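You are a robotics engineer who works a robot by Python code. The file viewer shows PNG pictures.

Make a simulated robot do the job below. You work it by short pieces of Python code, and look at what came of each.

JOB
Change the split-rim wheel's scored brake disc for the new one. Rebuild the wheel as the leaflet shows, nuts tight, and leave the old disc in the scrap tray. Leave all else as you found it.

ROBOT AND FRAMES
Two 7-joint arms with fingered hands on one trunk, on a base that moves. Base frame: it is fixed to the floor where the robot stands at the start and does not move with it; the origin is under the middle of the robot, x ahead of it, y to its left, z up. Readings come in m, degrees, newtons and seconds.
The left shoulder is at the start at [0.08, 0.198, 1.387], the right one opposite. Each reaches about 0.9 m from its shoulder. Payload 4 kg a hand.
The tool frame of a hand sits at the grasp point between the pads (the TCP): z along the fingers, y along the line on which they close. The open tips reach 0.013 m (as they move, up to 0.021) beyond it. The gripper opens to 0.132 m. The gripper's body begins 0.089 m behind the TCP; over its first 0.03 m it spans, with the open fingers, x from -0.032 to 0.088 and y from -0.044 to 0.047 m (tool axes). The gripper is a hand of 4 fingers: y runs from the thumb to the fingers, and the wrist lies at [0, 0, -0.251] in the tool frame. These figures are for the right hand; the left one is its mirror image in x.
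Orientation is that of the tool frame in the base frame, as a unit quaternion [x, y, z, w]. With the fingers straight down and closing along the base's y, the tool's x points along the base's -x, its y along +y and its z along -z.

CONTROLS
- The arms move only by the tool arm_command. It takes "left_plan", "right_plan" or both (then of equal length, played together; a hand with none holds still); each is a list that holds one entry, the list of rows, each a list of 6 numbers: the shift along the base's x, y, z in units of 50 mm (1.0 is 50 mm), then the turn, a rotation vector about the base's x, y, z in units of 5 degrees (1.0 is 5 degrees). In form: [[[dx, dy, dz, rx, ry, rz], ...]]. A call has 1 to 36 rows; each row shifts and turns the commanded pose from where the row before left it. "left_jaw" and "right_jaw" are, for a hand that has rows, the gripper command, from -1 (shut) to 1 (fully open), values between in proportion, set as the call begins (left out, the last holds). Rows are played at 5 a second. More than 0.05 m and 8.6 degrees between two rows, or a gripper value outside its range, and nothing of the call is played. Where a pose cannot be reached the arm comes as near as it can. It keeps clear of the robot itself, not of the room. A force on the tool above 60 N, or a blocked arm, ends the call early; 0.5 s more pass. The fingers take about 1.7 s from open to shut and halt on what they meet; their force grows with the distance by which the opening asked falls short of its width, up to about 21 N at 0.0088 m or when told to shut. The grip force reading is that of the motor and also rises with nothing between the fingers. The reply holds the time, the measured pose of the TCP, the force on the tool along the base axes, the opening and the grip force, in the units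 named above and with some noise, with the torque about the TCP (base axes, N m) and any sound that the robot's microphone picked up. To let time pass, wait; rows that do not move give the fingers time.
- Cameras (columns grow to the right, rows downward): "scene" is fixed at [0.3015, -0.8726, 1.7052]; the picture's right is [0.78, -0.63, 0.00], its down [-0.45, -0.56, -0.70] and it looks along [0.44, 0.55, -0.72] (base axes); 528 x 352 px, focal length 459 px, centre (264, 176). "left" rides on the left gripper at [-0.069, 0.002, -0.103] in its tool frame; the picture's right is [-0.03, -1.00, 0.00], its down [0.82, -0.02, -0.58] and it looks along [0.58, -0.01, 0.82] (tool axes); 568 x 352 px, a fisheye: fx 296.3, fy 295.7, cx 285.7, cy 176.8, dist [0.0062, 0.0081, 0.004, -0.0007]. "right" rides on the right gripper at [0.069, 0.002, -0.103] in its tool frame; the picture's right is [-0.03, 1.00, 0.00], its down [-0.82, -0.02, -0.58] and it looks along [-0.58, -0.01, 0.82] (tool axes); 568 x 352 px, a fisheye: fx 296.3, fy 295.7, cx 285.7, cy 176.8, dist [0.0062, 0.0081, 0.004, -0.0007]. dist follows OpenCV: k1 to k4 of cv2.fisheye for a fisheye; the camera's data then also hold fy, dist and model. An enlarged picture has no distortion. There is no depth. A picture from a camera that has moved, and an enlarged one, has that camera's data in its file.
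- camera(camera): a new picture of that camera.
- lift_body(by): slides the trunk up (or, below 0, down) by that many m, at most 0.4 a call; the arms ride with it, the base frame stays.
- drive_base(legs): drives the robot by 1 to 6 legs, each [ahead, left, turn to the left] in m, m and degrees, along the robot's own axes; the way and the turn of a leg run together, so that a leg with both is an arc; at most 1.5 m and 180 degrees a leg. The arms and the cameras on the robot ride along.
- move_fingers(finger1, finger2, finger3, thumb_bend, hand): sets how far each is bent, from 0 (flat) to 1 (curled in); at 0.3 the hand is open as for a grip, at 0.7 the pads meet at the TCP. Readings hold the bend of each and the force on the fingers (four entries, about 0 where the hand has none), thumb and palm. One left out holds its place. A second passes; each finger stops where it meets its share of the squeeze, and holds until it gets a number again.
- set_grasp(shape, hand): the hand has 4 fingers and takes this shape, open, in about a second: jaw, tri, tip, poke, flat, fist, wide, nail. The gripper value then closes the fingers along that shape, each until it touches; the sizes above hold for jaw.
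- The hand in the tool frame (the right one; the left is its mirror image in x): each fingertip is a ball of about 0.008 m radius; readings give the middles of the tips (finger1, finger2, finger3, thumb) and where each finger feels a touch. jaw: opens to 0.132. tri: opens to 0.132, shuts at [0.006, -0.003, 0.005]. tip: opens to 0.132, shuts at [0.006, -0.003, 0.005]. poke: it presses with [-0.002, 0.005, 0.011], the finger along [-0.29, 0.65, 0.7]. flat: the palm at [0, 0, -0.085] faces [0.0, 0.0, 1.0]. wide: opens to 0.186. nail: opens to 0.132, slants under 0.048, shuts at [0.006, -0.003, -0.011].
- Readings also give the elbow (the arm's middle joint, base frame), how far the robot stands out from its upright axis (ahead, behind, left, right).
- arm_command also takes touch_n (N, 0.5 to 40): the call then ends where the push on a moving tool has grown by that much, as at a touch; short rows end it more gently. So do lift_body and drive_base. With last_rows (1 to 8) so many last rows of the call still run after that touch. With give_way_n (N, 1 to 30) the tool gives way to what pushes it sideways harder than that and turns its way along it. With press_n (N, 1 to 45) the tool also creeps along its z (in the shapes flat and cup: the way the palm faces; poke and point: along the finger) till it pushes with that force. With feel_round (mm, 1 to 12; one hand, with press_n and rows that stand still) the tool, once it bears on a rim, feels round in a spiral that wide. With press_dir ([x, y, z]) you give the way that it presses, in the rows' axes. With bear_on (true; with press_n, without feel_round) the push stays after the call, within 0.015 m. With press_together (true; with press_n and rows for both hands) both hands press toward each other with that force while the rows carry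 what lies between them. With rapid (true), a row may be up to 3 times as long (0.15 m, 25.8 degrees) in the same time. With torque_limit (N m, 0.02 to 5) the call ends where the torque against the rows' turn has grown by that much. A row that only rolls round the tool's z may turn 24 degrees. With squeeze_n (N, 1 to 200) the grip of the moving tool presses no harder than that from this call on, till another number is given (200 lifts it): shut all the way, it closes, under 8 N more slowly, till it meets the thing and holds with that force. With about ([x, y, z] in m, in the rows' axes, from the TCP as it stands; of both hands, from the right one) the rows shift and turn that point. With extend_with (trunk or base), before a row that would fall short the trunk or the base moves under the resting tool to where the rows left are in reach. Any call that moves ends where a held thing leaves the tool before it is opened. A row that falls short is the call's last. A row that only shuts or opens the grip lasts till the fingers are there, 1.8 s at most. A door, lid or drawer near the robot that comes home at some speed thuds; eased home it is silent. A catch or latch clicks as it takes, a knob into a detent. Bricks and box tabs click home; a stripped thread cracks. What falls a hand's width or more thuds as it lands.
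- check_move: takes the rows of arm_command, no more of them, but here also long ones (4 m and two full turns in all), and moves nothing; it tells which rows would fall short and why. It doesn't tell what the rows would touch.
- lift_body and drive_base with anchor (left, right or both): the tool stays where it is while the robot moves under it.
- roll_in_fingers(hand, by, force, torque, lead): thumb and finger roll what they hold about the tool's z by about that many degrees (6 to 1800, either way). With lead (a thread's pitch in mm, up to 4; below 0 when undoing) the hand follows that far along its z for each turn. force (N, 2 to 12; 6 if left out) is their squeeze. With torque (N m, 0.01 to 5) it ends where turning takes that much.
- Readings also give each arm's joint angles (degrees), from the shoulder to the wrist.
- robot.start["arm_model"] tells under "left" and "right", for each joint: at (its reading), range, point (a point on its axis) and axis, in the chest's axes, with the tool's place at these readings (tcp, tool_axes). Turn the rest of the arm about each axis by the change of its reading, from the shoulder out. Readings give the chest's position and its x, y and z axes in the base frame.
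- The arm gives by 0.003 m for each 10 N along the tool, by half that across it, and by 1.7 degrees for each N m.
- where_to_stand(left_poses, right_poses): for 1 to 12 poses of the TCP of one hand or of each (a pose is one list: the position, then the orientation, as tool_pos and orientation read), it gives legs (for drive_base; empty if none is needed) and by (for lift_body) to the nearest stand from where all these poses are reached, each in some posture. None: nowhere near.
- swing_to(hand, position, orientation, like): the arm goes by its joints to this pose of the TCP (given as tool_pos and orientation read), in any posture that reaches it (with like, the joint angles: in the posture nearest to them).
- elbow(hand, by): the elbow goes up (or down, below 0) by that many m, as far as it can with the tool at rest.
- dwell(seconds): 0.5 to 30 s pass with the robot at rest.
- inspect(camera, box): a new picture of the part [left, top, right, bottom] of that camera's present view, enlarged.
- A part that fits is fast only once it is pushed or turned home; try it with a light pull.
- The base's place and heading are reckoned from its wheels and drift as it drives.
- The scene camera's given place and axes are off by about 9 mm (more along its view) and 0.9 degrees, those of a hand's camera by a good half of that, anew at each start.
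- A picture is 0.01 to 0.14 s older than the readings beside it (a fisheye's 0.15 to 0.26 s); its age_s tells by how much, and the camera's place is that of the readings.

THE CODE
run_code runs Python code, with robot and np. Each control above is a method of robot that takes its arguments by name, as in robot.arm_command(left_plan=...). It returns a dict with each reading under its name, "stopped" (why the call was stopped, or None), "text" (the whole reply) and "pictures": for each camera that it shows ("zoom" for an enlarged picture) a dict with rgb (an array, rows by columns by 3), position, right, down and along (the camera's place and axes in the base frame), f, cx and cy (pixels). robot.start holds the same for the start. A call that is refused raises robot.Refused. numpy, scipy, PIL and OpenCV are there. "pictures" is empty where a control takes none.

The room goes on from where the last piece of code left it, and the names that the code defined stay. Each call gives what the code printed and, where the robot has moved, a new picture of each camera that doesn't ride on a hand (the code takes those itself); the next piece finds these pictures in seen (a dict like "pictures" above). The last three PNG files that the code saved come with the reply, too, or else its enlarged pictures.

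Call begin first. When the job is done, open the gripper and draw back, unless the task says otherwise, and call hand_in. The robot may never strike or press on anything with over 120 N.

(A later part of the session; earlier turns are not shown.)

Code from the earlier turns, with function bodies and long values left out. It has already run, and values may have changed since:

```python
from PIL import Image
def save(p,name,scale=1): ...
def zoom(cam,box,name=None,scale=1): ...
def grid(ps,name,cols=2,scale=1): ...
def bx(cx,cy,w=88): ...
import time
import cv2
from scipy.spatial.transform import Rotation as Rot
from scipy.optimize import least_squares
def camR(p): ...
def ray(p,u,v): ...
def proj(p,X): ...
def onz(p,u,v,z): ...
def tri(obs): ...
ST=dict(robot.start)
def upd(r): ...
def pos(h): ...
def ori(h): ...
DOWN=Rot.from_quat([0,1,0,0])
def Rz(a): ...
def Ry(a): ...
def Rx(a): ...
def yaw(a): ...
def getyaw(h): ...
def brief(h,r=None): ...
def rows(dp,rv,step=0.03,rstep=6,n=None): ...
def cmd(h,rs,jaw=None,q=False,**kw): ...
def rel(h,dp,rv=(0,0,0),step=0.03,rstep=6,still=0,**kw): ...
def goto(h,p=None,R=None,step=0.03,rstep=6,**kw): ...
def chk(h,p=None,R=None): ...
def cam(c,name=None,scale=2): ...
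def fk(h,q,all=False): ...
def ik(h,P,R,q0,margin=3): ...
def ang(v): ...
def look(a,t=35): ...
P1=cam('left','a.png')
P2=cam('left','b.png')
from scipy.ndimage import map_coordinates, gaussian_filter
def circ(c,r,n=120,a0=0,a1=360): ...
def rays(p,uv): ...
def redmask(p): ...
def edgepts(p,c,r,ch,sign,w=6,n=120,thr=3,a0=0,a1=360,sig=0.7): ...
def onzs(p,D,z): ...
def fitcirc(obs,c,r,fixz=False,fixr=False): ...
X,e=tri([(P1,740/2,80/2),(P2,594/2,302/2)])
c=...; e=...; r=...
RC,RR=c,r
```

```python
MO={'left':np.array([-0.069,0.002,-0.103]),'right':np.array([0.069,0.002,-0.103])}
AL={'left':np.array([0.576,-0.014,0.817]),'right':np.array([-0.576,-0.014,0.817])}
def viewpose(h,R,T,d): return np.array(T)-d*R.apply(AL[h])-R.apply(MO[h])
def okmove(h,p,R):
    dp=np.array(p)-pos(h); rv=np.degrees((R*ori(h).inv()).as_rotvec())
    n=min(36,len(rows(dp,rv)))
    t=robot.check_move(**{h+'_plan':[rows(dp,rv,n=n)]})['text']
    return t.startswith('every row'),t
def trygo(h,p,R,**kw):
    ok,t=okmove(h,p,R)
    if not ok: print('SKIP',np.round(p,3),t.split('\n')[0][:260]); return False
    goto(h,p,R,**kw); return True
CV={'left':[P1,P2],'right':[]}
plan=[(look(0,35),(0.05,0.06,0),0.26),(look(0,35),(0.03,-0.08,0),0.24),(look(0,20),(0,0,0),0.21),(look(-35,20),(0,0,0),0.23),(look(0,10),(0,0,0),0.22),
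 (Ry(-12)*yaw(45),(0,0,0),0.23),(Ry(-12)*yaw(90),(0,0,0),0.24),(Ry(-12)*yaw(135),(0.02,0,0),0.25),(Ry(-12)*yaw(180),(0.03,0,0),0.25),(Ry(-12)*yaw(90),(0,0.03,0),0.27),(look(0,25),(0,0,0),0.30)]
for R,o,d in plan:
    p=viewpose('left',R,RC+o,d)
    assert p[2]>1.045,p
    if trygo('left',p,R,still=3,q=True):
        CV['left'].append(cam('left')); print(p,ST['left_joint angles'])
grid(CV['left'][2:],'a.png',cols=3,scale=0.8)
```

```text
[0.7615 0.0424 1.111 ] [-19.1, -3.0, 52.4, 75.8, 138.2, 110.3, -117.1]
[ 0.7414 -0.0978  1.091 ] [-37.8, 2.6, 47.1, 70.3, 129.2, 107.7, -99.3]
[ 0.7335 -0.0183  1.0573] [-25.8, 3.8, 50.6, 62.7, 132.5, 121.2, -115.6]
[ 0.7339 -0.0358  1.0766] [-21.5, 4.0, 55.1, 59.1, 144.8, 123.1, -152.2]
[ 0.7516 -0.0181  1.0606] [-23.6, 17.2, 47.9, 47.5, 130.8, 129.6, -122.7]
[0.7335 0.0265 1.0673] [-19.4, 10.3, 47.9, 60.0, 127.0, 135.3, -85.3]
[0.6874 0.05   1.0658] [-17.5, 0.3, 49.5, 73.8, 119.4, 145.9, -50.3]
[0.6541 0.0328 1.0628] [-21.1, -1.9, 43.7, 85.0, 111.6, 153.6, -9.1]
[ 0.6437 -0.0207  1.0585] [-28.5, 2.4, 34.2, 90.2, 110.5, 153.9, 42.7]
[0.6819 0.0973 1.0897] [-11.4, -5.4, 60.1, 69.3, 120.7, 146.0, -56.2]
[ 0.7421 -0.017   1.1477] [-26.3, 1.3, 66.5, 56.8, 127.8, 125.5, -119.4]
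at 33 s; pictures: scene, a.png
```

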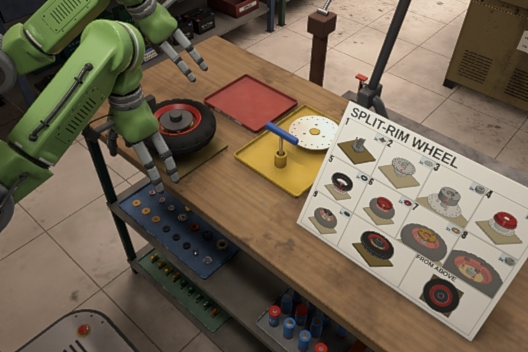

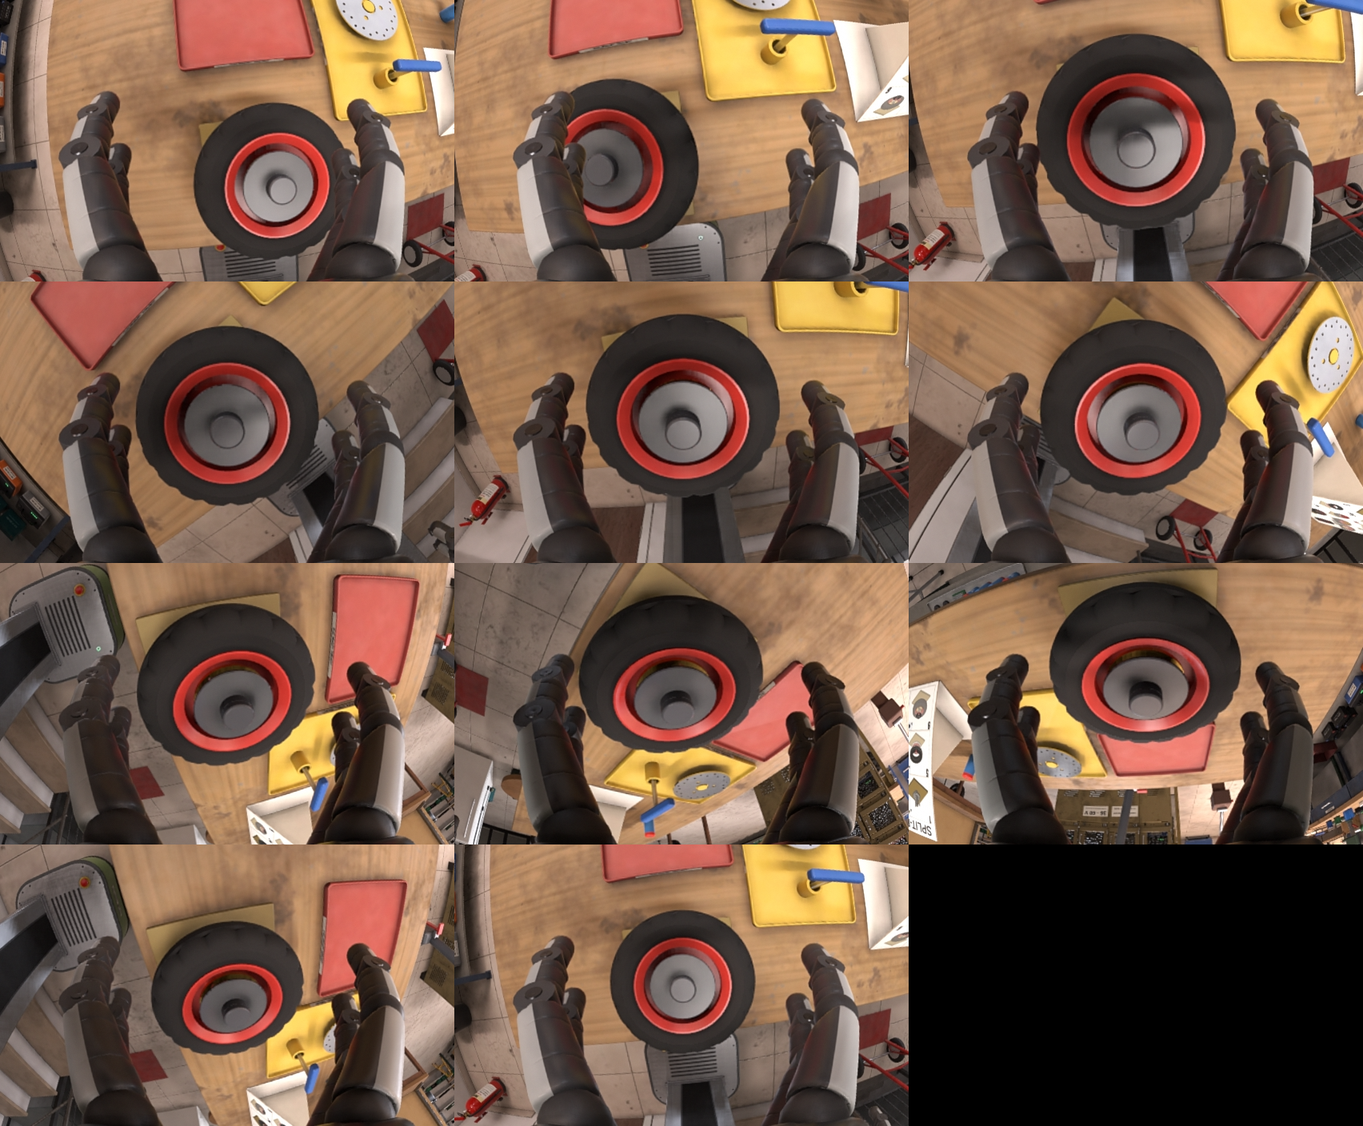

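```python
CAL={'left':np.zeros(6),'right':np.zeros(6)}
def corr(p,x,base=None):
    "base: raw full picture of same pose (for zooms)"
    b=p if base is None else base
    Rb=camR(b); D=Rb@Rot.from_rotvec(x[3:]).as_matrix()@Rb.T
    q=dict(p); q['position']=p['position']+Rb@x[:3]
    for k in('right','down','along'): q[k]=D@p[k]
    return q
def calib(h,views,c,r,x0=None):
    x=np.r_[CAL[h] if x0 is None else x0,c,r]
    for w in (14,6,3):
        E=[]
        for p in views:
            uv=edgepts(corr(p,x[:6]),x[6:9],x[9],redmask(p),-1,w=w,thr=12)
            E.append(rays(p,uv)@camR(p))
        def f(x):
            out=[]
            for p,e in zip(views,E):
                q=corr(p,x[:6]); D=e@camR(q).T
                out.append(np.linalg.norm(onzs(q,D,x[8])[:,:2]-x[6:8],axis=1)-x[9])
            return np.r_[np.concatenate(out)*1000,x[:3]/0.005,x[3:6]/0.009]
        s=least_squares(f,x,loss='soft_l1',f_scale=0.4,x_scale=0.001); x=s.x
    i=0;o=[]
    for e in E: o.append(round(float(np.sqrt(np.median(s.fun[i:i+len(e)]**2))),2)); i+=len(e)
    print(h,'dt mm',x[:3]*1000,'dr deg',np.degrees(x[3:6]),'c',x[6:9],'r',x[9],o)
    return x
xl=calib('left',CV['left'],RC,RR)
for k in range(3):
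    calib('left',[v for i,v in enumerate(CV['left']) if i%3!=k],RC,RR)
```

```text
left dt mm [-4.1012  1.9908 -7.9146] dr deg [ 0.6515  0.1995 -0.4282] c [ 0.7083 -0.0152  0.9871] r 0.06187754069524829 [0.41, 0.8, 0.32, 0.14, 0.49, 0.31, 0.67, 0.19, 0.6, 0.37, 0.36, 0.18, 0.47]
left dt mm [-4.5228  2.1518 -4.8699] dr deg [ 0.6156  0.3038 -0.7047] c [ 0.7084 -0.0152  0.9873] r 0.06105746994994281 [0.31, 0.2, 0.41, 0.38, 0.28, 0.32, 0.34, 0.4]
left dt mm [-3.1559  1.1942 -8.8017] dr deg [ 0.5357 -0.015  -0.4566] c [ 0.7082 -0.0149  0.9872] r 0.06207027363511257 [0.2, 0.42, 0.24, 0.33, 0.3, 0.69, 0.36, 0.17, 0.42]
left dt mm [-5.2609  2.5942 -9.8281] dr deg [ 0.5667  0.4957 -0.4488] c [ 0.7077 -0.0154  0.9888] r 0.06203944395542177 [0.48, 0.42, 0.27, 0.42, 0.54, 0.29, 0.22, 0.34, 0.34]
at 33 s; pictures: none, as the robot has not moved
```

```python
ps=[cam('left') for i in range(6)]
for p in ps: print(p['position'],p['along'],p['right'])
for i in range(4):
    r=upd(robot.dwell(seconds=0.5)); print(r['left_tool_pos'],r['left_orientation'],r['left_joint angles'],r['chest position'],r['chest axes'][0])
    p=cam('left'); print(p['position'],p['along'],repr(p['position'][0]))
z=zoom('left',[200,100,380,220]); print({k:v for k,v in z.items() if k!='rgb'},z['rgb'].shape); save(z,'a.png',2)
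```

```text
[ 0.7612 -0.0157  1.2702] [-0.1819 -0.0074 -0.9833] [ 0.0274 -0.9996  0.0025]
[ 0.7612 -0.0157  1.2702] [-0.1819 -0.0074 -0.9833] [ 0.0274 -0.9996  0.0025]
[ 0.7612 -0.0157  1.2702] [-0.1819 -0.0074 -0.9833] [ 0.0274 -0.9996  0.0025]
[ 0.7612 -0.0157  1.2702] [-0.1819 -0.0074 -0.9833] [ 0.0274 -0.9996  0.0025]
[ 0.7612 -0.0157  1.2702] [-0.1819 -0.0074 -0.9833] [ 0.0274 -0.9996  0.0025]
[ 0.7612 -0.0157  1.2702] [-0.1819 -0.0074 -0.9833] [ 0.0274 -0.9996  0.0025]
[0.7418, -0.0169, 1.1467] [-0.001, 0.976, 0.004, 0.216] [-26.3, 1.3, 66.5, 56.8, 127.8, 125.6, -119.3] [0.1634, -0.09, 1.4302] [0.9891, 0.1471, -0.0015]
[ 0.7613 -0.0156  1.2701] [-0.182  -0.0081 -0.9833] np.float64(0.7613)
[0.7418, -0.0169, 1.1467] [-0.001, 0.976, 0.004, 0.216] [-26.3, 1.3, 66.5, 56.8, 127.8, 125.6, -119.3] [0.1633, -0.0899, 1.4302] [0.9891, 0.1471, -0.0015]
[ 0.7612 -0.0156  1.2701] [-0.182  -0.0082 -0.9833] np.float64(0.7612)
[0.7418, -0.0169, 1.1467] [-0.001, 0.976, 0.004, 0.216] [-26.3, 1.3, 66.5, 56.8, 127.8, 125.6, -119.3] [0.1633, -0.0899, 1.4302] [0.9891, 0.1471, -0.0015]
[ 0.7612 -0.0156  1.2701] [-0.182  -0.0082 -0.9833] np.float64(0.7612)
[0.7418, -0.0169, 1.1467] [-0.001, 0.976, 0.004, 0.216] [-26.3, 1.3, 66.5, 56.8, 127.8, 125.6, -119.3] [0.1634, -0.0899, 1.4302] [0.9891, 0.1471, -0.0015]
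[ 0.7612 -0.0156  1.2701] [-0.182  -0.0082 -0.9833] np.float64(0.7612)
{'position': array([ 0.7612, -0.0156,  1.2701]), 'right': array([ 0.0282, -0.9996,  0.0031]), 'down': array([-0.9828, -0.0273,  0.1822]), 'along': array([-0.182 , -0.0082, -0.9833]), 'f': 886.0, 'cx': 269.4, 'cy': 338.1, 'age_s': 0.24} (568, 568, 3)
at 35 s; pictures: scene, a.png
```

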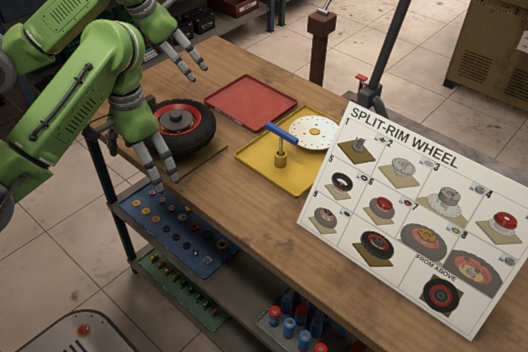

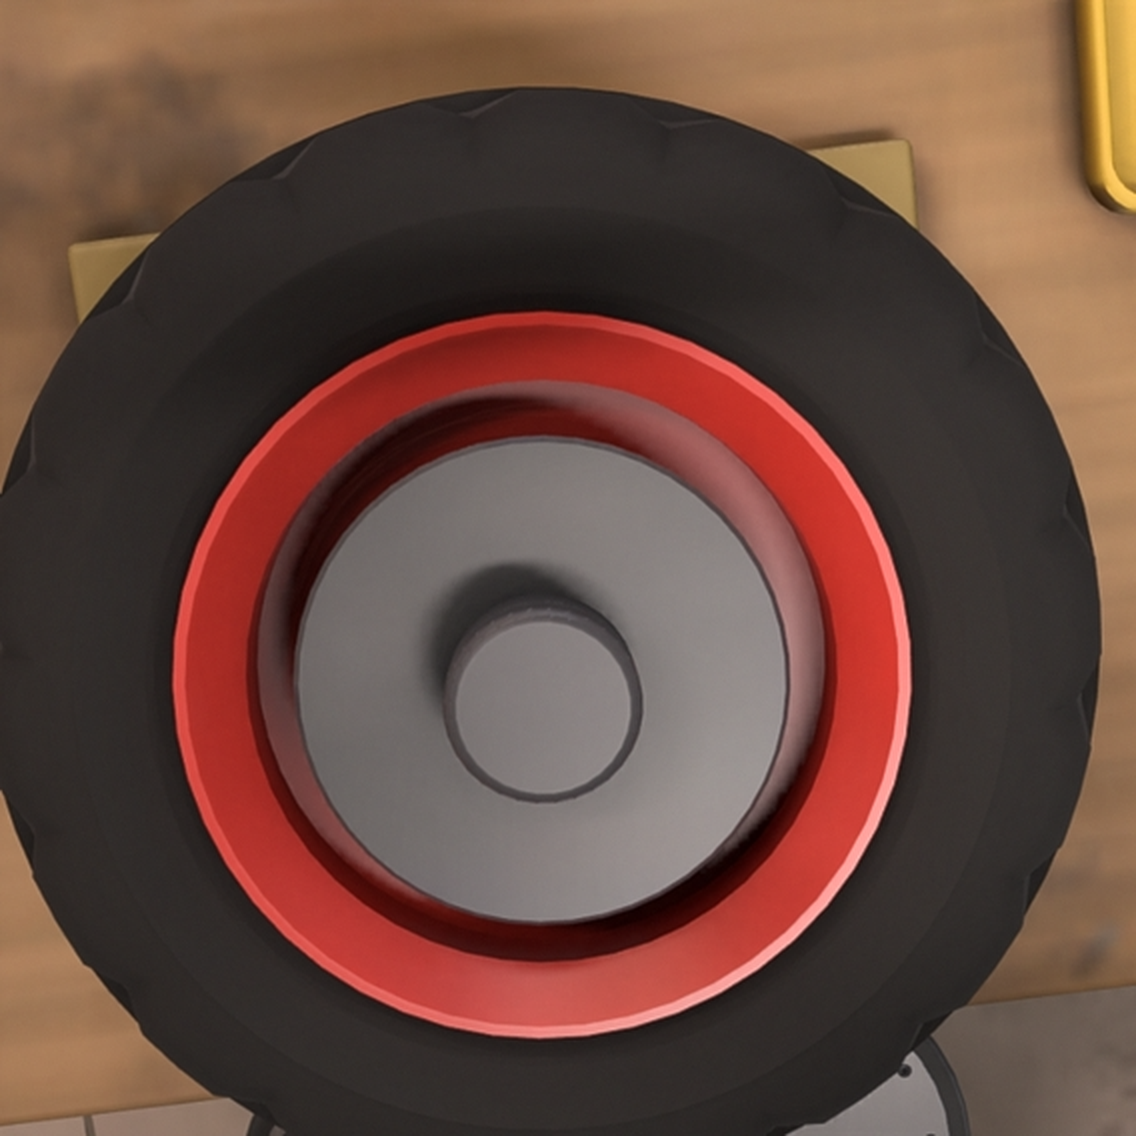

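```python
from scipy.sparse import lil_matrix
def fingermask(views):
    A=np.stack([v['rgb'].astype(float).mean(2) for v in views]); 
    m=np.ones(A.shape[1:],np.uint8)*255
    pl_=np.array([[115,112],[152,112],[168,190],[165,250],[205,352],[100,352],[72,190]]); pr_=np.array([[432,120],[462,120],[510,200],[512,352],[385,352],[412,185]])
    cv2.fillPoly(m,[pl_,pr_],0); return cv2.erode(m,np.ones((9,9),np.uint8))
def matches(views,x,mask):
    sift=cv2.SIFT_create(nfeatures=2500,contrastThreshold=0.015); F=[]
    for p in views:
        g=cv2.resize(cv2.cvtColor(p['rgb'].astype(np.uint8),cv2.COLOR_RGB2GRAY),None,fx=2,fy=2,interpolation=cv2.INTER_CUBIC)
        k,d=sift.detectAndCompute(g,cv2.resize(mask,None,fx=2,fy=2,interpolation=cv2.INTER_NEAREST))
        uv=(np.array([a.pt for a in k])+0.5-0.25)/2
        F.append((rays(p,uv)@camR(p),d))
    bf=cv2.BFMatcher(); M=[]
    for i in range(len(views)):
        for j in range(i+1,len(views)):
            mm=[a for a,b in bf.knnMatch(F[i][1],F[j][1],k=2) if a.distance<0.7*b.distance]
            if len(mm)<8: continue
            a=F[i][0][[t.queryIdx for t in mm]]; b=F[j][0][[t.trainIdx for t in mm]]
            e=epi(corr(views[i],x),corr(views[j],x),a,b); g=abs(e)<3
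            if g.sum()>=8: M.append((i,j,a[g][:60],b[g][:60]))
    return M
def epi(p,q,a,b):
    A=a@camR(p).T;B=b@camR(q).T;t=q['position']-p['position'];t=t/np.linalg.norm(t)
    n1=np.cross(t,A);n2=np.cross(t,B)
    return 296*(n1*B).sum(1)/np.sqrt((n1**2).sum(1)+(n2**2).sum(1))
def ba(h,views,x0,M,zprior=None,st=0.0005,sr=0.1):
    n=len(views)
    E=[]
    for p in views:
        uv=edgepts(corr(p,x0[:6]),x0[6:9],x0[9],redmask(p),-1,w=4,thr=12,n=48)
        E.append(rays(p,uv)@camR(p))
    def f(x):
        Q=[corr(corr(p,x[:6]),x[10+6*i:16+6*i]) for i,p in enumerate(views)]
        out=[]
        for q,e in zip(Q,E):
            out.append((np.linalg.norm(onzs(q,e@camR(q).T,x[8])[:,:2]-x[6:8],axis=1)-x[9])/0.0004)
        for i,j,a,b in M: out.append(epi(Q[i],Q[j],a,b)/0.6)
        o=np.concatenate(out); o=np.sign(o)*np.sqrt(np.log1p(o**2))
        d=x[10:].reshape(-1,6)
        return np.r_[o,x[:3]/0.004,x[3:6]/0.009,(d[:,:3]/st).ravel(),(d[:,3:]/np.radians(sr)).ravel(),[] if zprior is None else [(x[8]-zprior)/0.0005]]
    s=least_squares(f,np.r_[x0[:10],np.zeros(6*n)],x_scale=0.001,max_nfev=25); x=s.x
    C=np.sqrt(np.diag(np.linalg.inv(s.jac.T@s.jac)))
    print(h,'dt mm',x[:3]*1000,'dr deg',np.degrees(x[3:6]),'c',x[6:9],'r',x[9]); print('sd',C[:10]*1000)
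    d=x[10:].reshape(-1,6); print('pose err rms',d[:,:3].std(0)*1000,np.degrees(d[:,3:].std(0)))
    return x
t0=time.time()
FM=fingermask(CV['left'])
ML=matches(CV['left'],xl[:6],FM); print(len(ML),sum(len(m[2]) for m in ML))
xl2=ba('left',CV['left'],xl,ML); print(time.time()-t0)
```

```text
69 2349
left dt mm [-3.3136 -1.103  -5.7461] dr deg [ 0.2277 -0.0057 -0.2129] c [ 0.7088 -0.0149  0.9848] r 0.06187066722054866
sd [0.2651 0.4895 1.0404 0.6837 0.9612 1.6291 0.3511 0.2199 0.9369 0.1544]
pose err rms [0.5627 0.7287 0.5339] [0.059  0.0811 0.0648]
27.394169092178345
at 35 s; pictures: none, as the robot has not moved
```

```python
CAL['left']=xl2[:6]; RC=xl2[6:9].copy(); RR=xl2[9]
trygo('left',[0.62,0.22,1.12],look(20,25),q=True)
trygo('right',[0.60,-0.18,1.10],Ry(-12)*yaw(0),q=True); brief('right',ST)
plan=[(Ry(-12)*yaw(0),(0,0,0),0.27),(Ry(-12)*yaw(0),(0.02,-0.06,0),0.29),(Ry(-12)*yaw(45),(0,0,0),0.26),(Ry(-12)*yaw(90),(0,0,0),0.24),(Ry(-12)*yaw(90),(0.05,0.03,0),0.28),(Ry(-12)*yaw(135),(0,0,0),0.23),(Ry(-12)*yaw(170),(0,0,0),0.22),(Ry(-35)*yaw(170),(0.03,-0.07,0),0.25),(Ry(-35)*yaw(170),(-0.04,0.05,0),0.27),(Ry(-25)*yaw(170),(0,0,0),0.30)]
for R,o,d in plan:
    p=viewpose('right',R,RC+o,d)
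    assert p[2]>1.045,p
    if trygo('right',p,R,still=3,q=True):
        CV['right'].append(cam('right')); print(p,ST['right_joint angles'])
grid(CV['right'],'a.png',cols=3,scale=0.8)
```

```text
r t=39.8 p=[ 0.5997 -0.1801  1.1008] yaw=-0.1 z=[ 0.211 -0.    -0.978] F=[-1.3, 0.1, 0.5] M=[0.0, 0.0, -0.01] gap=0.1317 g=0.0 ff=[0.0, 0.0, 0.0, 0.0, 0.1, 0.1] | right joints allow a turn about the tool's z of: [140.0, -220.0]
[ 0.5997 -0.0132  1.0819] [-35.0, -18.7, 70.4, 70.4, 109.9, 149.0, 68.3]
[ 0.6051 -0.0729  1.0955] [-26.4, -28.2, 78.0, 73.3, 112.0, 149.2, 60.0]
[ 0.6291 -0.0709  1.0798] [-24.9, -27.0, 80.6, 65.0, 120.1, 138.8, 22.5]
[ 0.6881 -0.0842  1.0756] [-18.9, -17.6, 81.9, 50.0, 127.5, 129.7, -21.2]
[ 0.7308 -0.0772  1.1075] [-17.2, -3.8, 79.1, 40.2, 126.4, 131.9, -24.3]
[ 0.7342 -0.0607  1.077 ] [-18.8, -3.3, 78.4, 34.3, 132.1, 122.2, -61.3]
[ 0.7483 -0.026   1.0717] [-21.8, 5.5, 74.6, 25.5, 134.8, 116.6, -89.9]
[ 0.741  -0.0994  1.11  ] [-19.2, -29.9, 87.6, 58.0, 133.1, 101.4, -86.8]
[0.6709 0.0183 1.1299] [-40.2, -22.1, 85.8, 55.8, 116.1, 115.6, -77.0]
[ 0.741  -0.0351  1.1567] [-24.8, -6.1, 86.2, 42.1, 122.3, 125.3, -96.1]
at 58 s; pictures: scene, a.png
```

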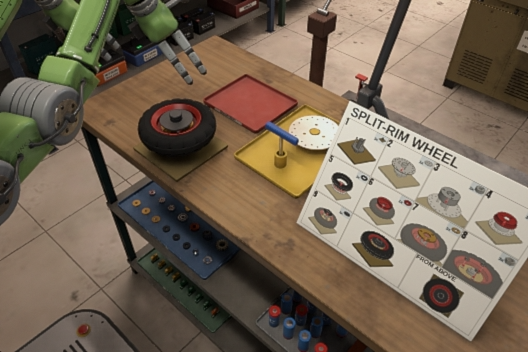

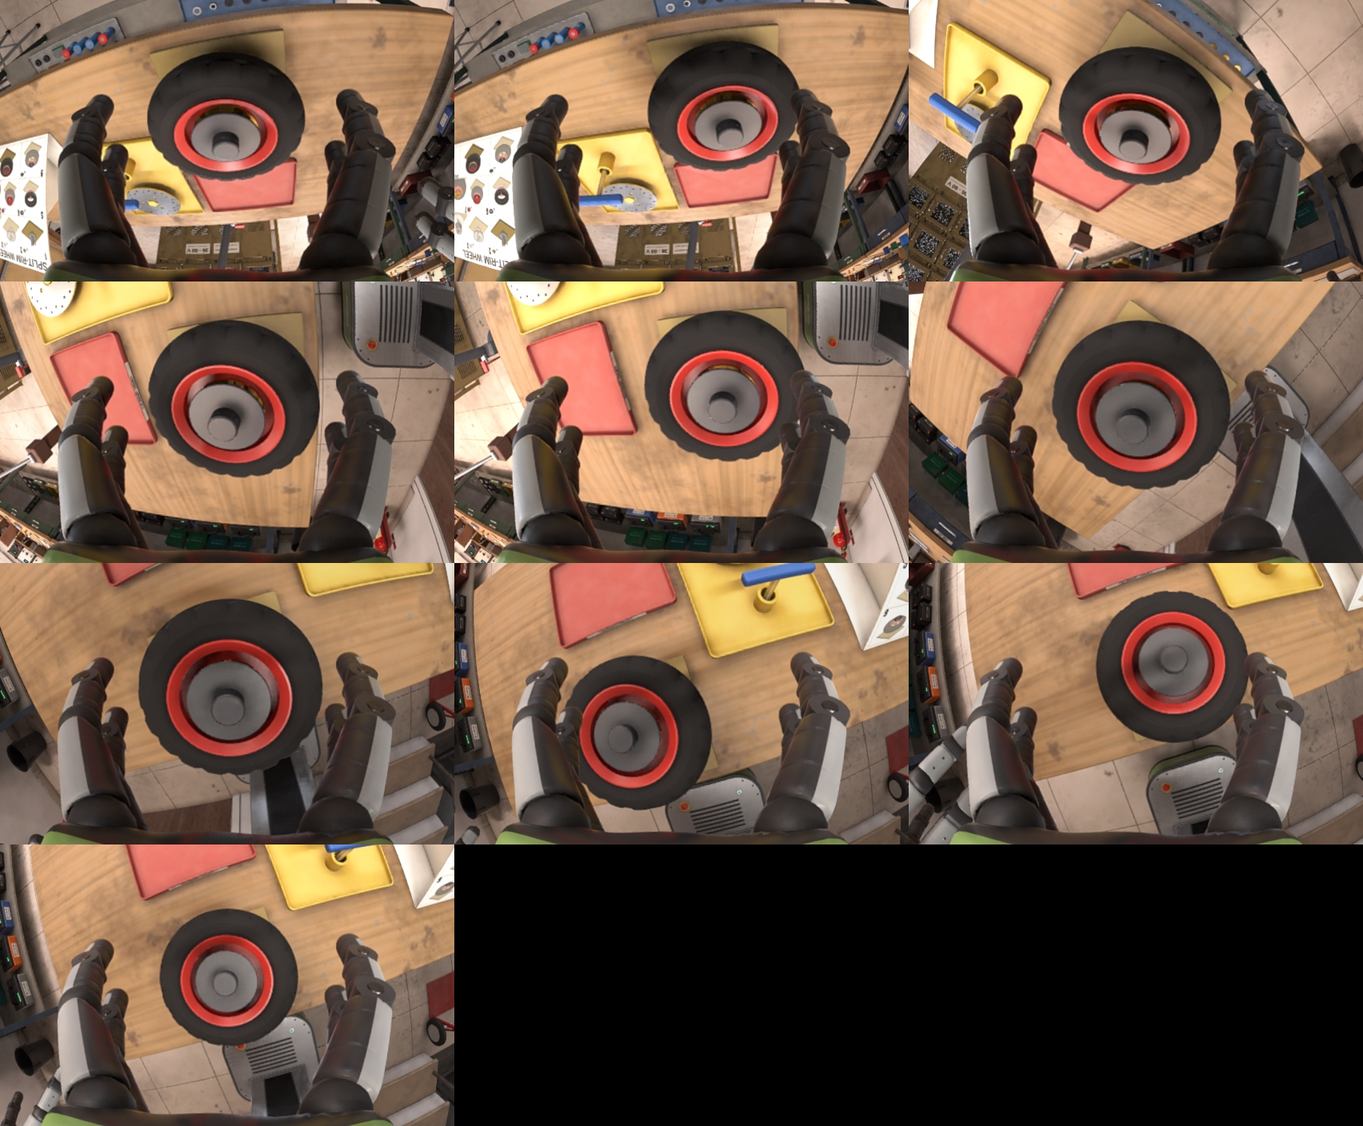

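```python
xr=calib('right',CV['right'],RC,RR)
FMr=np.ones((352,568),np.uint8)*255
cv2.fillPoly(FMr,[np.array([[105,112],[148,112],[168,190],[170,325],[400,325],[405,180],[415,105],[460,105],[505,185],[500,352],[45,352],[68,190]])],0)
MR=matches(CV['right'],xr[:6],FMr); print(len(MR),sum(len(m[2]) for m in MR))
xr2=ba('right',CV['right'],xr,MR)
```

```text
right dt mm [  4.679    2.9156 -10.4896] dr deg [ 0.2685 -0.3517  0.7038] c [ 0.7095 -0.0155  0.9866] r 0.062090158032166255 [0.55, 0.54, 0.32, 0.77, 0.28, 0.28, 0.44, 0.31, 1.27, 0.66]
39 1326
right dt mm [ 3.855   1.5572 -6.6631] dr deg [ 0.224  -0.1318 -0.1646] c [ 0.7101 -0.0158  0.9844] r 0.061614432045892904
sd [0.3398 0.6454 1.3645 0.7747 1.2844 2.098  0.4391 0.2473 1.2467 0.2357]
pose err rms [0.5715 0.6017 0.4938] [0.0751 0.109  0.0848]
at 58 s; pictures: none, as the robot has not moved
```

```python
CAL['right']=xr2[:6]
C=np.array([0.7095,-0.0153]); ZR=0.9845
def snap(h,name=None,scale=2):
    p=cam(h,name,scale); return corr(p,CAL[h])
def zs(h,X,half,name=None,scale=1.6):
    raw=cam(h); p=corr(raw,CAL[h]); u,v=proj(p,X)[0]
    hp=max(half/np.linalg.norm(np.array(X)-p['position'])*296,20)
    b=[int(max(0,u-hp)),int(max(0,v-hp)),int(min(568,u+hp)),int(min(352,v+hp))]
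    z=corr(robot.inspect(camera=h,box=b)['pictures']['zoom'],CAL[h],raw)
    if name: save(z,name,scale)
    return z
def draw(p,sets,name=None,scale=1.6,gain=1):
    im=cv2.resize(np.clip(p['rgb'].astype(float)*gain,0,255).astype(np.uint8),None,fx=scale,fy=scale,interpolation=cv2.INTER_CUBIC)
    cols=[(0,255,0),(0,255,255),(255,255,0),(255,0,255),(80,80,255),(255,255,255)]
    for i,X in enumerate(sets):
        X=np.atleast_2d(X)
        uv=proj(p,X) if X.shape[1]==3 else X
        for u,v in uv*scale:
            if abs(u)<1e4 and abs(v)<1e4: cv2.circle(im,(int(u),int(v)),1,cols[i%6],-1)
    if name: Image.fromarray(im).save(name)
    return {'rgb':im}
def rect(p,c,z,half,res=0.0002,gain=1):
    "top-down rectified view of plane z: up=+x, left=+y"
    n=int(2*half/res); s=(np.arange(n)+.5)*res-half
    Xg,Yg=np.meshgrid(c[0]-s,c[1]-s,indexing='ij')
    uv=proj(p,np.stack([Xg.ravel(),Yg.ravel(),np.full(n*n,z)],1))-0.5
    im=cv2.remap(p['rgb'].astype(np.uint8),uv[:,0].reshape(n,n).astype(np.float32),uv[:,1].reshape(n,n).astype(np.float32),cv2.INTER_CUBIC)
    return {'rgb':np.clip(im.astype(float)*gain,0,255).astype(np.uint8),'c':np.array(c[:2]),'half':half,'res':res,'z':z}
def unrect(q,u,v): return np.array([q['c'][0]+q['half']-v*q['res'],q['c'][1]+q['half']-u*q['res'],q['z']])
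gray=lambda p:p['rgb'].astype(float).mean(2)
VS=[corr(corr(p,CAL['left']),xl2[10+6*i:16+6*i]) for i,p in enumerate(CV['left'])]+[corr(corr(p,CAL['right']),xr2[10+6*i:16+6*i]) for i,p in enumerate(CV['right'])]
def autofit(views,c,r,chf=gray,sign=0,ws=(5,3,2),thr=2,**kw):
    c=np.array(c,float)
    for w in ws:
        obs=[(p,edgepts(p,c,r,chf(p),sign,w=w,thr=thr)) for p in views]
        c,r,e=fitcirc(obs,c,r,**kw)
    return c,r,e
print('capdisc',autofit(VS,[*C,0.980],0.042,sign=-1))
print('knob',autofit(VS,[*C,0.998],0.014,sign=-1,ws=(3,2,2)))
zw=zs('right',[0.863,-0.24,0.95],0.1,'a.png')
grid([draw(VS[i],[circ([*C,0.980],0.042,40),circ([*C,0.998],0.015,20),circ([*C,0.962],0.1,60)],scale=1.3) for i in (0,9,10,15)],'b.png')
```

```text
capdisc (array([ 0.7093, -0.0152,  0.9833]), np.float64(0.04109267733882626), 0.49914626155183117)
knob (array([ 0.7095, -0.0152,  0.9996]), np.float64(0.014332381701105323), 0.5676214934475631)
at 58 s; pictures: a.png, b.png
```

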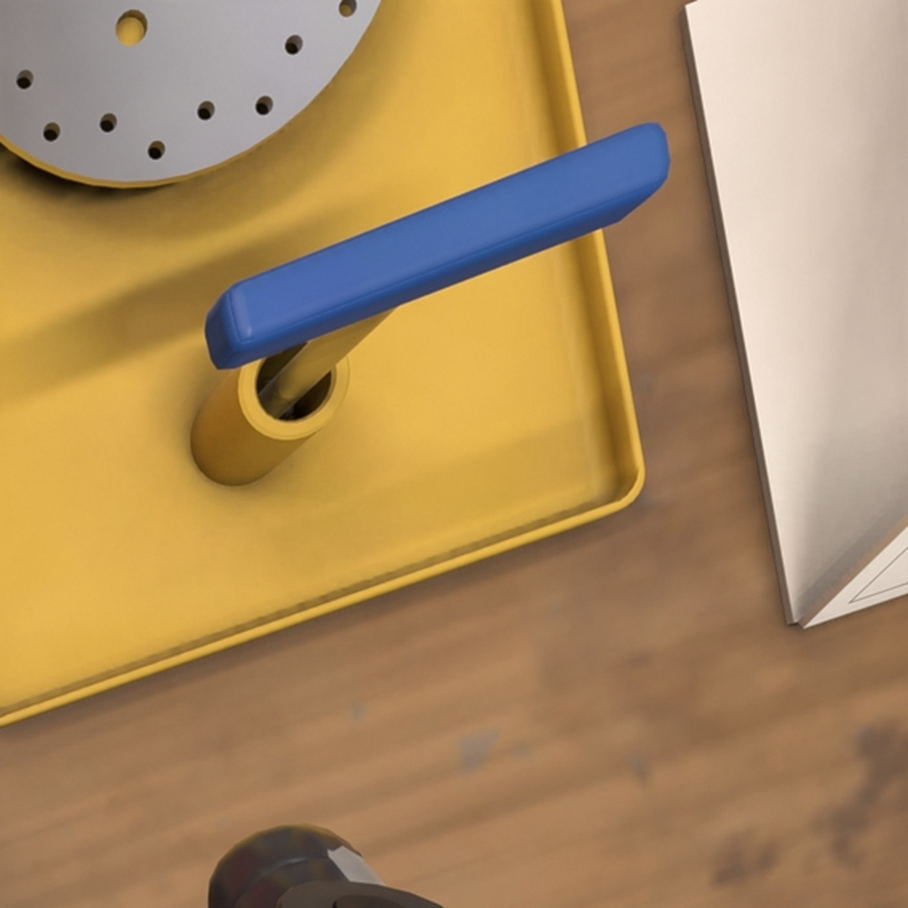

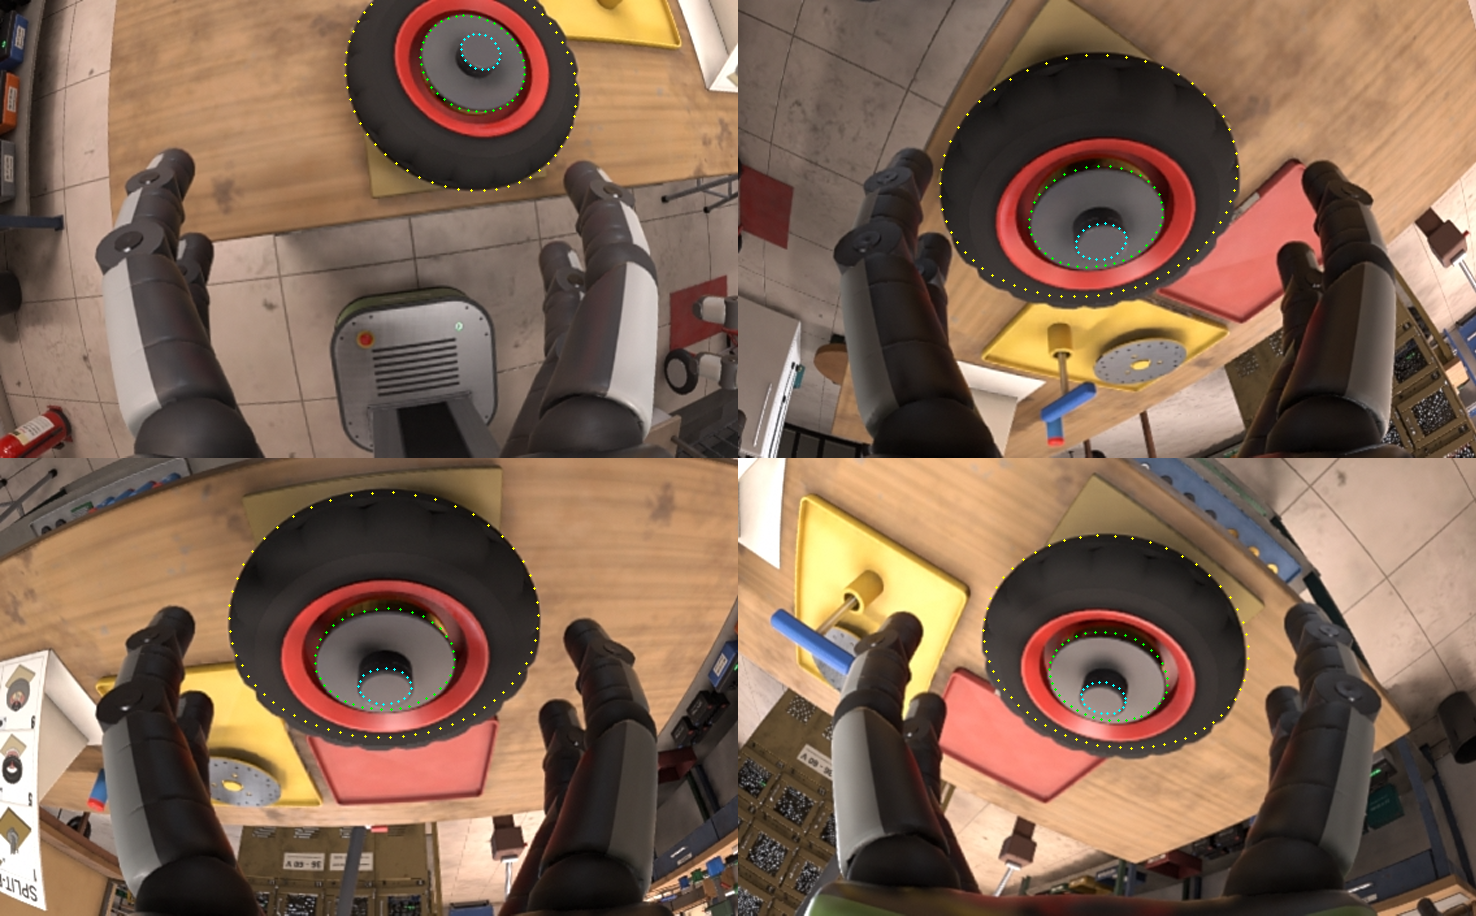

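```python
def tri2(p,q,a,b):
    A=a@camR(p).T;B=b@camR(q).T;w=q['position']-p['position']
    ab=(A*B).sum(1); s=((A@w)-ab*(B@w))/(1-ab**2)
    return p['position']+A*s[:,None],ab
for M,off in((ML,0),(MR,13)):
    Z=[]
    for i,j,a,b in M:
        X,ab=tri2(VS[i+off],VS[j+off],a,b); Z.append(X[ab<0.97])
    Z=np.concatenate(Z); z=Z[(Z[:,2]>0.86)&(Z[:,2]<0.91)][:,2]; print(np.histogram(z,bins=np.arange(0.87,0.905,0.002)))
ZT=0.886
q=[rect(VS[i],[0.83,0.0],ZT,0.4,0.001) for i in (2,3)]
for a in q:
    im=a['rgb']
    for x in np.arange(0.5,1.21,0.1):
        v=int((1.23-x)/0.001); cv2.line(im,(0,v),(799,v),(0,255,0),1); cv2.putText(im,'%.1f'%x,(2,v-2),0,0.5,(0,255,255),1)
    for y in np.arange(-0.3,0.31,0.1):
        u=int((0.4-y)/0.001); cv2.line(im,(u,0),(u,799),(0,255,0),1); cv2.putText(im,'%.1f'%y,(u+2,12),0,0.5,(0,255,255),1)
grid(q,'a.png')
```

```text
(array([  0,   3,   5,  11,  35,  81, 125,  43,  13,  19,  19,  13,   4,   6,   1,   3,   0]), array([0.87 , 0.872, 0.874, 0.876, 0.878, 0.88 , 0.882, 0.884, 0.886, 0.888, 0.89 , 0.892, 0.894, 0.896, 0.898, 0.9  , 0.902, 0.904]))
(array([ 0,  5, 11, 38, 70, 61, 56, 48, 26,  4,  6,  7,  6,  6,  1,  2,  0]), array([0.87 , 0.872, 0.874, 0.876, 0.878, 0.88 , 0.882, 0.884, 0.886, 0.888, 0.89 , 0.892, 0.894, 0.896, 0.898, 0.9  , 0.902, 0.904]))
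at 58 s; pictures: a.png
```

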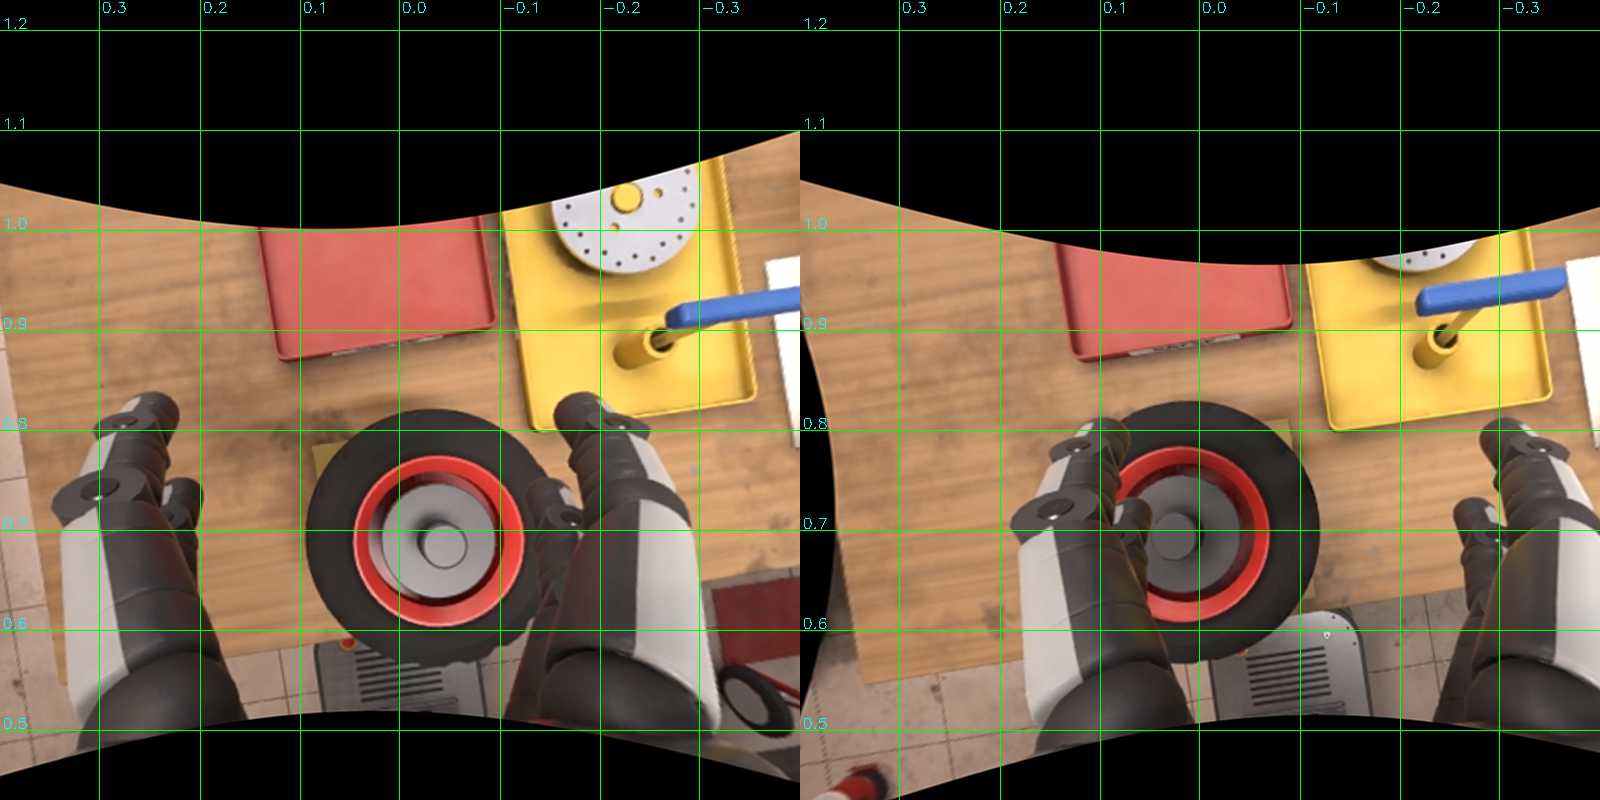

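```python
ZT=0.882
goto('right',[0.70,-0.10,1.10],yaw(90),q=True)
TAB={}
for sh in ['jaw','wide','tip','nail','tri']:
    upd(robot.set_grasp(shape=sh,hand='right')); TAB[sh]=[]
    print(sh)
    for j in [1,0.75,0.5,0.25,0,-0.25,-0.5,-0.65,-0.8,-0.9,-1]:
        r=cmd('right',[[0]*6]*2,jaw=j,q=True); ft=np.array(r['right_fingertips']); TAB[sh].append((j,r['right_finger_gap'],ft))
        print(j,r['right_finger_gap'],np.round(ft*1000,1).tolist(),r['right_bend'])
```

```text
jaw
1 0.1317 [[17.6, 73.8, 5.4], [-18.0, 74.1, 5.1], [-17.9, -73.2, 4.4], [18.1, -74.1, 4.3]] [0.3, 0.3, 0.3, 0.3]
0.75 0.1126 [[17.8, 61.9, 7.5], [-17.6, 61.7, 7.3], [-17.8, -61.6, 7.4], [17.6, -64.7, 6.3]] [0.37, 0.37, 0.37, 0.37]
0.5 0.0932 [[18.4, 56.7, 5.2], [-18.0, 56.6, 5.8], [-17.7, -57.5, 4.9], [17.0, -57.8, 5.7]] [0.41, 0.41, 0.41, 0.42]
0.25 0.0797 [[18.1, 48.0, 5.5], [-17.7, 48.9, 5.0], [-18.1, -48.3, 5.1], [18.1, -49.0, 5.3]] [0.46, 0.46, 0.46, 0.46]
0 0.0658 [[17.8, 40.5, 4.9], [-17.5, 41.7, 5.3], [-18.2, -41.5, 5.1], [18.6, -40.9, 5.5]] [0.5, 0.5, 0.5, 0.5]
-0.25 0.0479 [[18.4, 32.3, 5.1], [-17.7, 33.0, 6.4], [-18.0, -32.2, 5.5], [18.4, -33.8, 6.1]] [0.55, 0.55, 0.55, 0.55]
-0.5 0.031 [[18.8, 22.4, 5.0], [-18.5, 21.0, 4.7], [-18.2, -22.3, 5.8], [17.5, -23.1, 5.0]] [0.61, 0.61, 0.61, 0.61]
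-0.65 0.0203 [[18.1, 12.5, 2.9], [-18.3, 12.0, 3.0], [-17.3, -12.0, 2.8], [18.6, -15.3, 4.7]] [0.68, 0.68, 0.68, 0.64]
-0.8 0.0147 [[17.3, 14.3, 5.3], [-17.9, 13.7, 5.2], [-17.8, -13.4, 4.7], [17.9, -14.7, 5.1]] [0.67, 0.66, 0.66, 0.65]
-0.9 0.0065 [[18.1, 8.3, 4.2], [-18.6, 9.8, 4.6], [-17.9, -10.1, 5.9], [18.3, -10.9, 4.3]] [0.69, 0.69, 0.69, 0.68]
-1 0.0 [[18.1, 6.0, 3.4], [-18.0, 4.8, 5.3], [-18.7, -4.4, 4.5], [17.3, -3.8, 4.7]] [0.71, 0.71, 0.71, 0.7]
wide
1 0.1857 [[18.4, 102.3, -13.2], [-17.2, 102.0, -11.6], [-17.6, -102.1, -12.1], [18.0, -100.6, -14.3]] [0.02, 0.02, 0.02, 0.0]
0.75 0.1627 [[17.6, 88.1, -3.7], [-18.3, 89.1, -4.8], [-18.0, -89.0, -5.4], [18.0, -89.7, -4.8]] [0.16, 0.16, 0.16, 0.08]
0.5 0.139 [[17.9, 77.9, 2.9], [-17.5, 77.6, 3.1], [-18.0, -78.2, 2.9], [17.9, -77.9, 3.2]] [0.27, 0.27, 0.27, 0.23]
0.25 0.1103 [[18.1, 64.6, 5.1], [-17.9, 65.6, 6.0], [-17.7, -64.7, 5.7], [18.5, -65.5, 4.5]] [0.36, 0.35, 0.35, 0.37]
0 0.0912 [[18.0, 52.3, 6.1], [-18.7, 52.8, 6.5], [-18.4, -53.4, 6.1], [17.5, -54.3, 5.5]] [0.43, 0.43, 0.43, 0.43]
-0.25 0.0698 [[17.9, 43.2, 5.1], [-17.6, 42.6, 6.1], [-17.8, -41.4, 5.7], [17.2, -42.7, 4.9]] [0.49, 0.49, 0.49, 0.49]
-0.5 0.0463 [[17.7, 31.2, 5.1], [-18.2, 31.2, 4.9], [-16.9, -31.4, 4.8], [18.2, -30.8, 5.7]] [0.56, 0.56, 0.56, 0.56]
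-0.65 0.03 [[17.9, 19.0, 3.9], [-17.8, 19.6, 4.1], [-17.3, -20.7, 4.5], [17.9, -21.9, 3.8]] [0.64, 0.63, 0.63, 0.61]
-0.8 0.0189 [[18.0, 13.4, 3.3], [-17.4, 14.3, 3.6], [-17.6, -13.8, 4.0], [18.5, -16.4, 4.4]] [0.67, 0.67, 0.67, 0.64]
-0.9 0.0076 [[18.0, 5.8, 3.4], [-17.6, 6.5, 2.7], [-18.0, -7.0, 2.9], [18.0, -9.1, 3.9]] [0.72, 0.71, 0.71, 0.68]
-1 0.0 [[18.7, 5.1, 4.8], [-17.7, 5.0, 3.2], [-18.5, -5.3, 4.2], [17.5, -4.2, 4.7]] [0.71, 0.71, 0.72, 0.7]
tip
1 0.1319 [[18.3, 73.8, 5.6], [-17.7, 75.0, 5.2], [-18.0, -72.6, 5.8], [17.7, -74.2, 6.0]] [0.3, 0.3, 0.3, 0.3]
0.75 0.1127 [[17.5, 64.4, 5.0], [-18.0, 65.8, 4.8], [-17.8, -65.2, 5.0], [18.3, -66.0, 5.7]] [0.35, 0.35, 0.36, 0.36]
0.5 0.0978 [[18.3, 56.8, 5.6], [-18.0, 55.4, 6.2], [-17.6, -57.5, 6.0], [17.4, -57.0, 5.8]] [0.41, 0.41, 0.4, 0.41]
0.25 0.0814 [[17.5, 47.8, 4.1], [-18.1, 48.0, 4.8], [-17.6, -48.0, 5.1], [18.6, -50.0, 5.0]] [0.46, 0.46, 0.46, 0.45]
0 0.0653 [[18.4, 40.7, 4.7], [-18.3, 40.3, 4.6], [-17.4, -40.4, 4.7], [17.8, -41.4, 5.4]] [0.51, 0.5, 0.51, 0.5]
-0.25 0.0478 [[17.8, 31.7, 6.3], [-17.6, 31.5, 5.7], [-17.9, -31.2, 6.2], [17.9, -33.0, 5.8]] [0.55, 0.55, 0.55, 0.55]
-0.5 0.0314 [[18.0, 23.4, 4.6], [-17.6, 23.1, 4.9], [-18.5, -23.8, 4.9], [18.6, -23.2, 4.6]] [0.61, 0.61, 0.61, 0.6]
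-0.65 0.0228 [[17.9, 18.9, 4.9], [-18.0, 19.3, 5.4], [-19.2, -19.1, 4.9], [18.4, -19.0, 5.0]] [0.64, 0.63, 0.63, 0.63]
-0.8 0.0143 [[18.2, 14.3, 4.7], [-17.7, 13.8, 5.2], [-18.1, -13.6, 5.2], [18.0, -15.2, 4.5]] [0.66, 0.66, 0.67, 0.66]
-0.9 0.0064 [[18.5, 6.7, 2.8], [-17.6, 7.5, 3.0], [-18.4, -7.1, 2.4], [18.0, -7.6, 4.3]] [0.71, 0.71, 0.71, 0.68]
-1 0.0001 [[18.1, 5.5, 4.8], [-17.6, 4.9, 4.7], [-17.7, -4.8, 5.1], [17.8, -3.3, 3.4]] [0.71, 0.71, 0.71, 0.7]
nail
1 0.1317 [[17.9, 74.4, 5.4], [-19.2, 73.5, 4.8], [-17.6, -72.9, 5.9], [18.0, -74.0, 5.1]] [0.3, 0.3, 0.3, 0.3]
0.75 0.1128 [[18.3, 64.3, 4.4], [-17.8, 64.9, 4.4], [-17.9, -64.5, 5.0], [18.4, -65.5, 5.7]] [0.35, 0.35, 0.35, 0.36]
0.5 0.0961 [[17.8, 57.1, 5.3], [-17.4, 57.2, 5.4], [-18.3, -57.5, 5.4], [17.7, -56.5, 4.6]] [0.4, 0.4, 0.4, 0.41]
0.25 0.0812 [[18.0, 49.1, 5.0], [-17.9, 48.9, 4.9], [-18.1, -49.7, 4.7], [17.9, -48.5, 5.8]] [0.45, 0.45, 0.45, 0.46]
0 0.0666 [[17.7, 38.5, 0.9], [-17.7, 38.2, 0.6], [-18.1, -37.3, 0.9], [18.5, -39.9, 1.9]] [0.53, 0.53, 0.53, 0.45]
-0.25 0.0497 [[18.4, 32.0, -10.5], [-17.4, 32.3, -10.1], [-18.9, -32.4, -11.2], [17.9, -32.9, -9.0]] [0.59, 0.58, 0.59, 0.42]
-0.5 0.0324 [[18.3, 24.5, -11.2], [-18.2, 24.1, -11.6], [-17.7, -23.3, -11.4], [17.7, -24.5, -10.9]] [0.65, 0.65, 0.65, 0.49]
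-0.65 0.0215 [[17.5, 19.0, -11.3], [-18.1, 18.9, -10.9], [-18.4, -18.5, -11.3], [18.5, -18.9, -10.8]] [0.69, 0.69, 0.69, 0.52]
-0.8 0.0131 [[18.0, 14.2, -10.7], [-18.0, 14.7, -9.8], [-18.1, -14.6, -11.1], [18.7, -15.4, -11.2]] [0.72, 0.72, 0.72, 0.56]
-0.9 0.0062 [[18.1, 10.9, -11.8], [-18.1, 11.8, -10.7], [-18.3, -10.8, -10.9], [17.8, -10.2, -11.8]] [0.73, 0.73, 0.73, 0.59]
-1 0.0 [[18.3, 4.5, -11.8], [-17.7, 4.8, -12.3], [-17.9, -4.9, -11.8], [18.2, -4.4, -11.9]] [0.76, 0.76, 0.76, 0.87]
tri
1 0.1308 [[17.7, 74.6, 5.2], [-18.5, 74.3, 4.9], [-17.5, -74.7, 5.0], [18.6, -74.5, 5.1]] [0.3, 0.3, 0.3, 0.31]
0.75 0.1129 [[18.2, 64.9, 5.3], [-18.3, 64.7, 5.0], [-17.8, -64.4, 4.7], [17.0, -66.0, 5.8]] [0.35, 0.35, 0.35, 0.36]
0.5 0.0966 [[17.7, 58.6, 5.3], [-18.2, 57.0, 5.4], [-18.1, -56.9, 4.8], [18.0, -56.7, 5.1]] [0.4, 0.4, 0.4, 0.41]
0.25 0.0812 [[17.7, 47.7, 5.8], [-17.9, 47.7, 4.8], [-18.3, -48.0, 5.3], [18.1, -49.9, 4.8]] [0.46, 0.46, 0.46, 0.45]
0 0.065 [[18.0, 40.8, 5.1], [-18.1, 39.8, 4.3], [-18.2, -40.5, 4.6], [18.7, -40.2, 4.8]] [0.5, 0.51, 0.51, 0.5]
-0.25 0.0503 [[17.5, 33.1, 4.5], [-17.9, 31.8, 5.4], [-18.3, -31.7, 5.4], [17.6, -33.0, 5.2]] [0.55, 0.55, 0.55, 0.55]
-0.5 0.0313 [[18.0, 22.9, 4.8], [-18.8, 23.3, 4.7], [-17.8, -22.5, 5.1], [18.4, -23.1, 4.5]] [0.61, 0.61, 0.61, 0.61]
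-0.65 0.0224 [[18.7, 18.8, 5.1], [-18.2, 17.6, 5.0], [-17.8, -19.5, 5.0], [18.2, -19.6, 4.7]] [0.64, 0.64, 0.64, 0.64]
-0.8 0.013 [[17.9, 15.5, 4.7], [-17.6, 13.9, 5.1], [-18.2, -13.8, 4.9], [18.7, -14.1, 5.1]] [0.66, 0.66, 0.66, 0.66]
-0.9 0.0061 [[18.2, 9.6, 4.5], [-18.5, 9.3, 3.9], [-18.4, -9.5, 4.9], [18.4, -10.5, 3.8]] [0.7, 0.7, 0.69, 0.68]
-1 0.0 [[18.4, 5.3, 5.0], [-18.5, 4.4, 3.6], [-17.7, -4.9, 4.0], [18.0, -4.5, 4.2]] [0.71, 0.72, 0.71, 0.71]
at 131 s; pictures: scene
```

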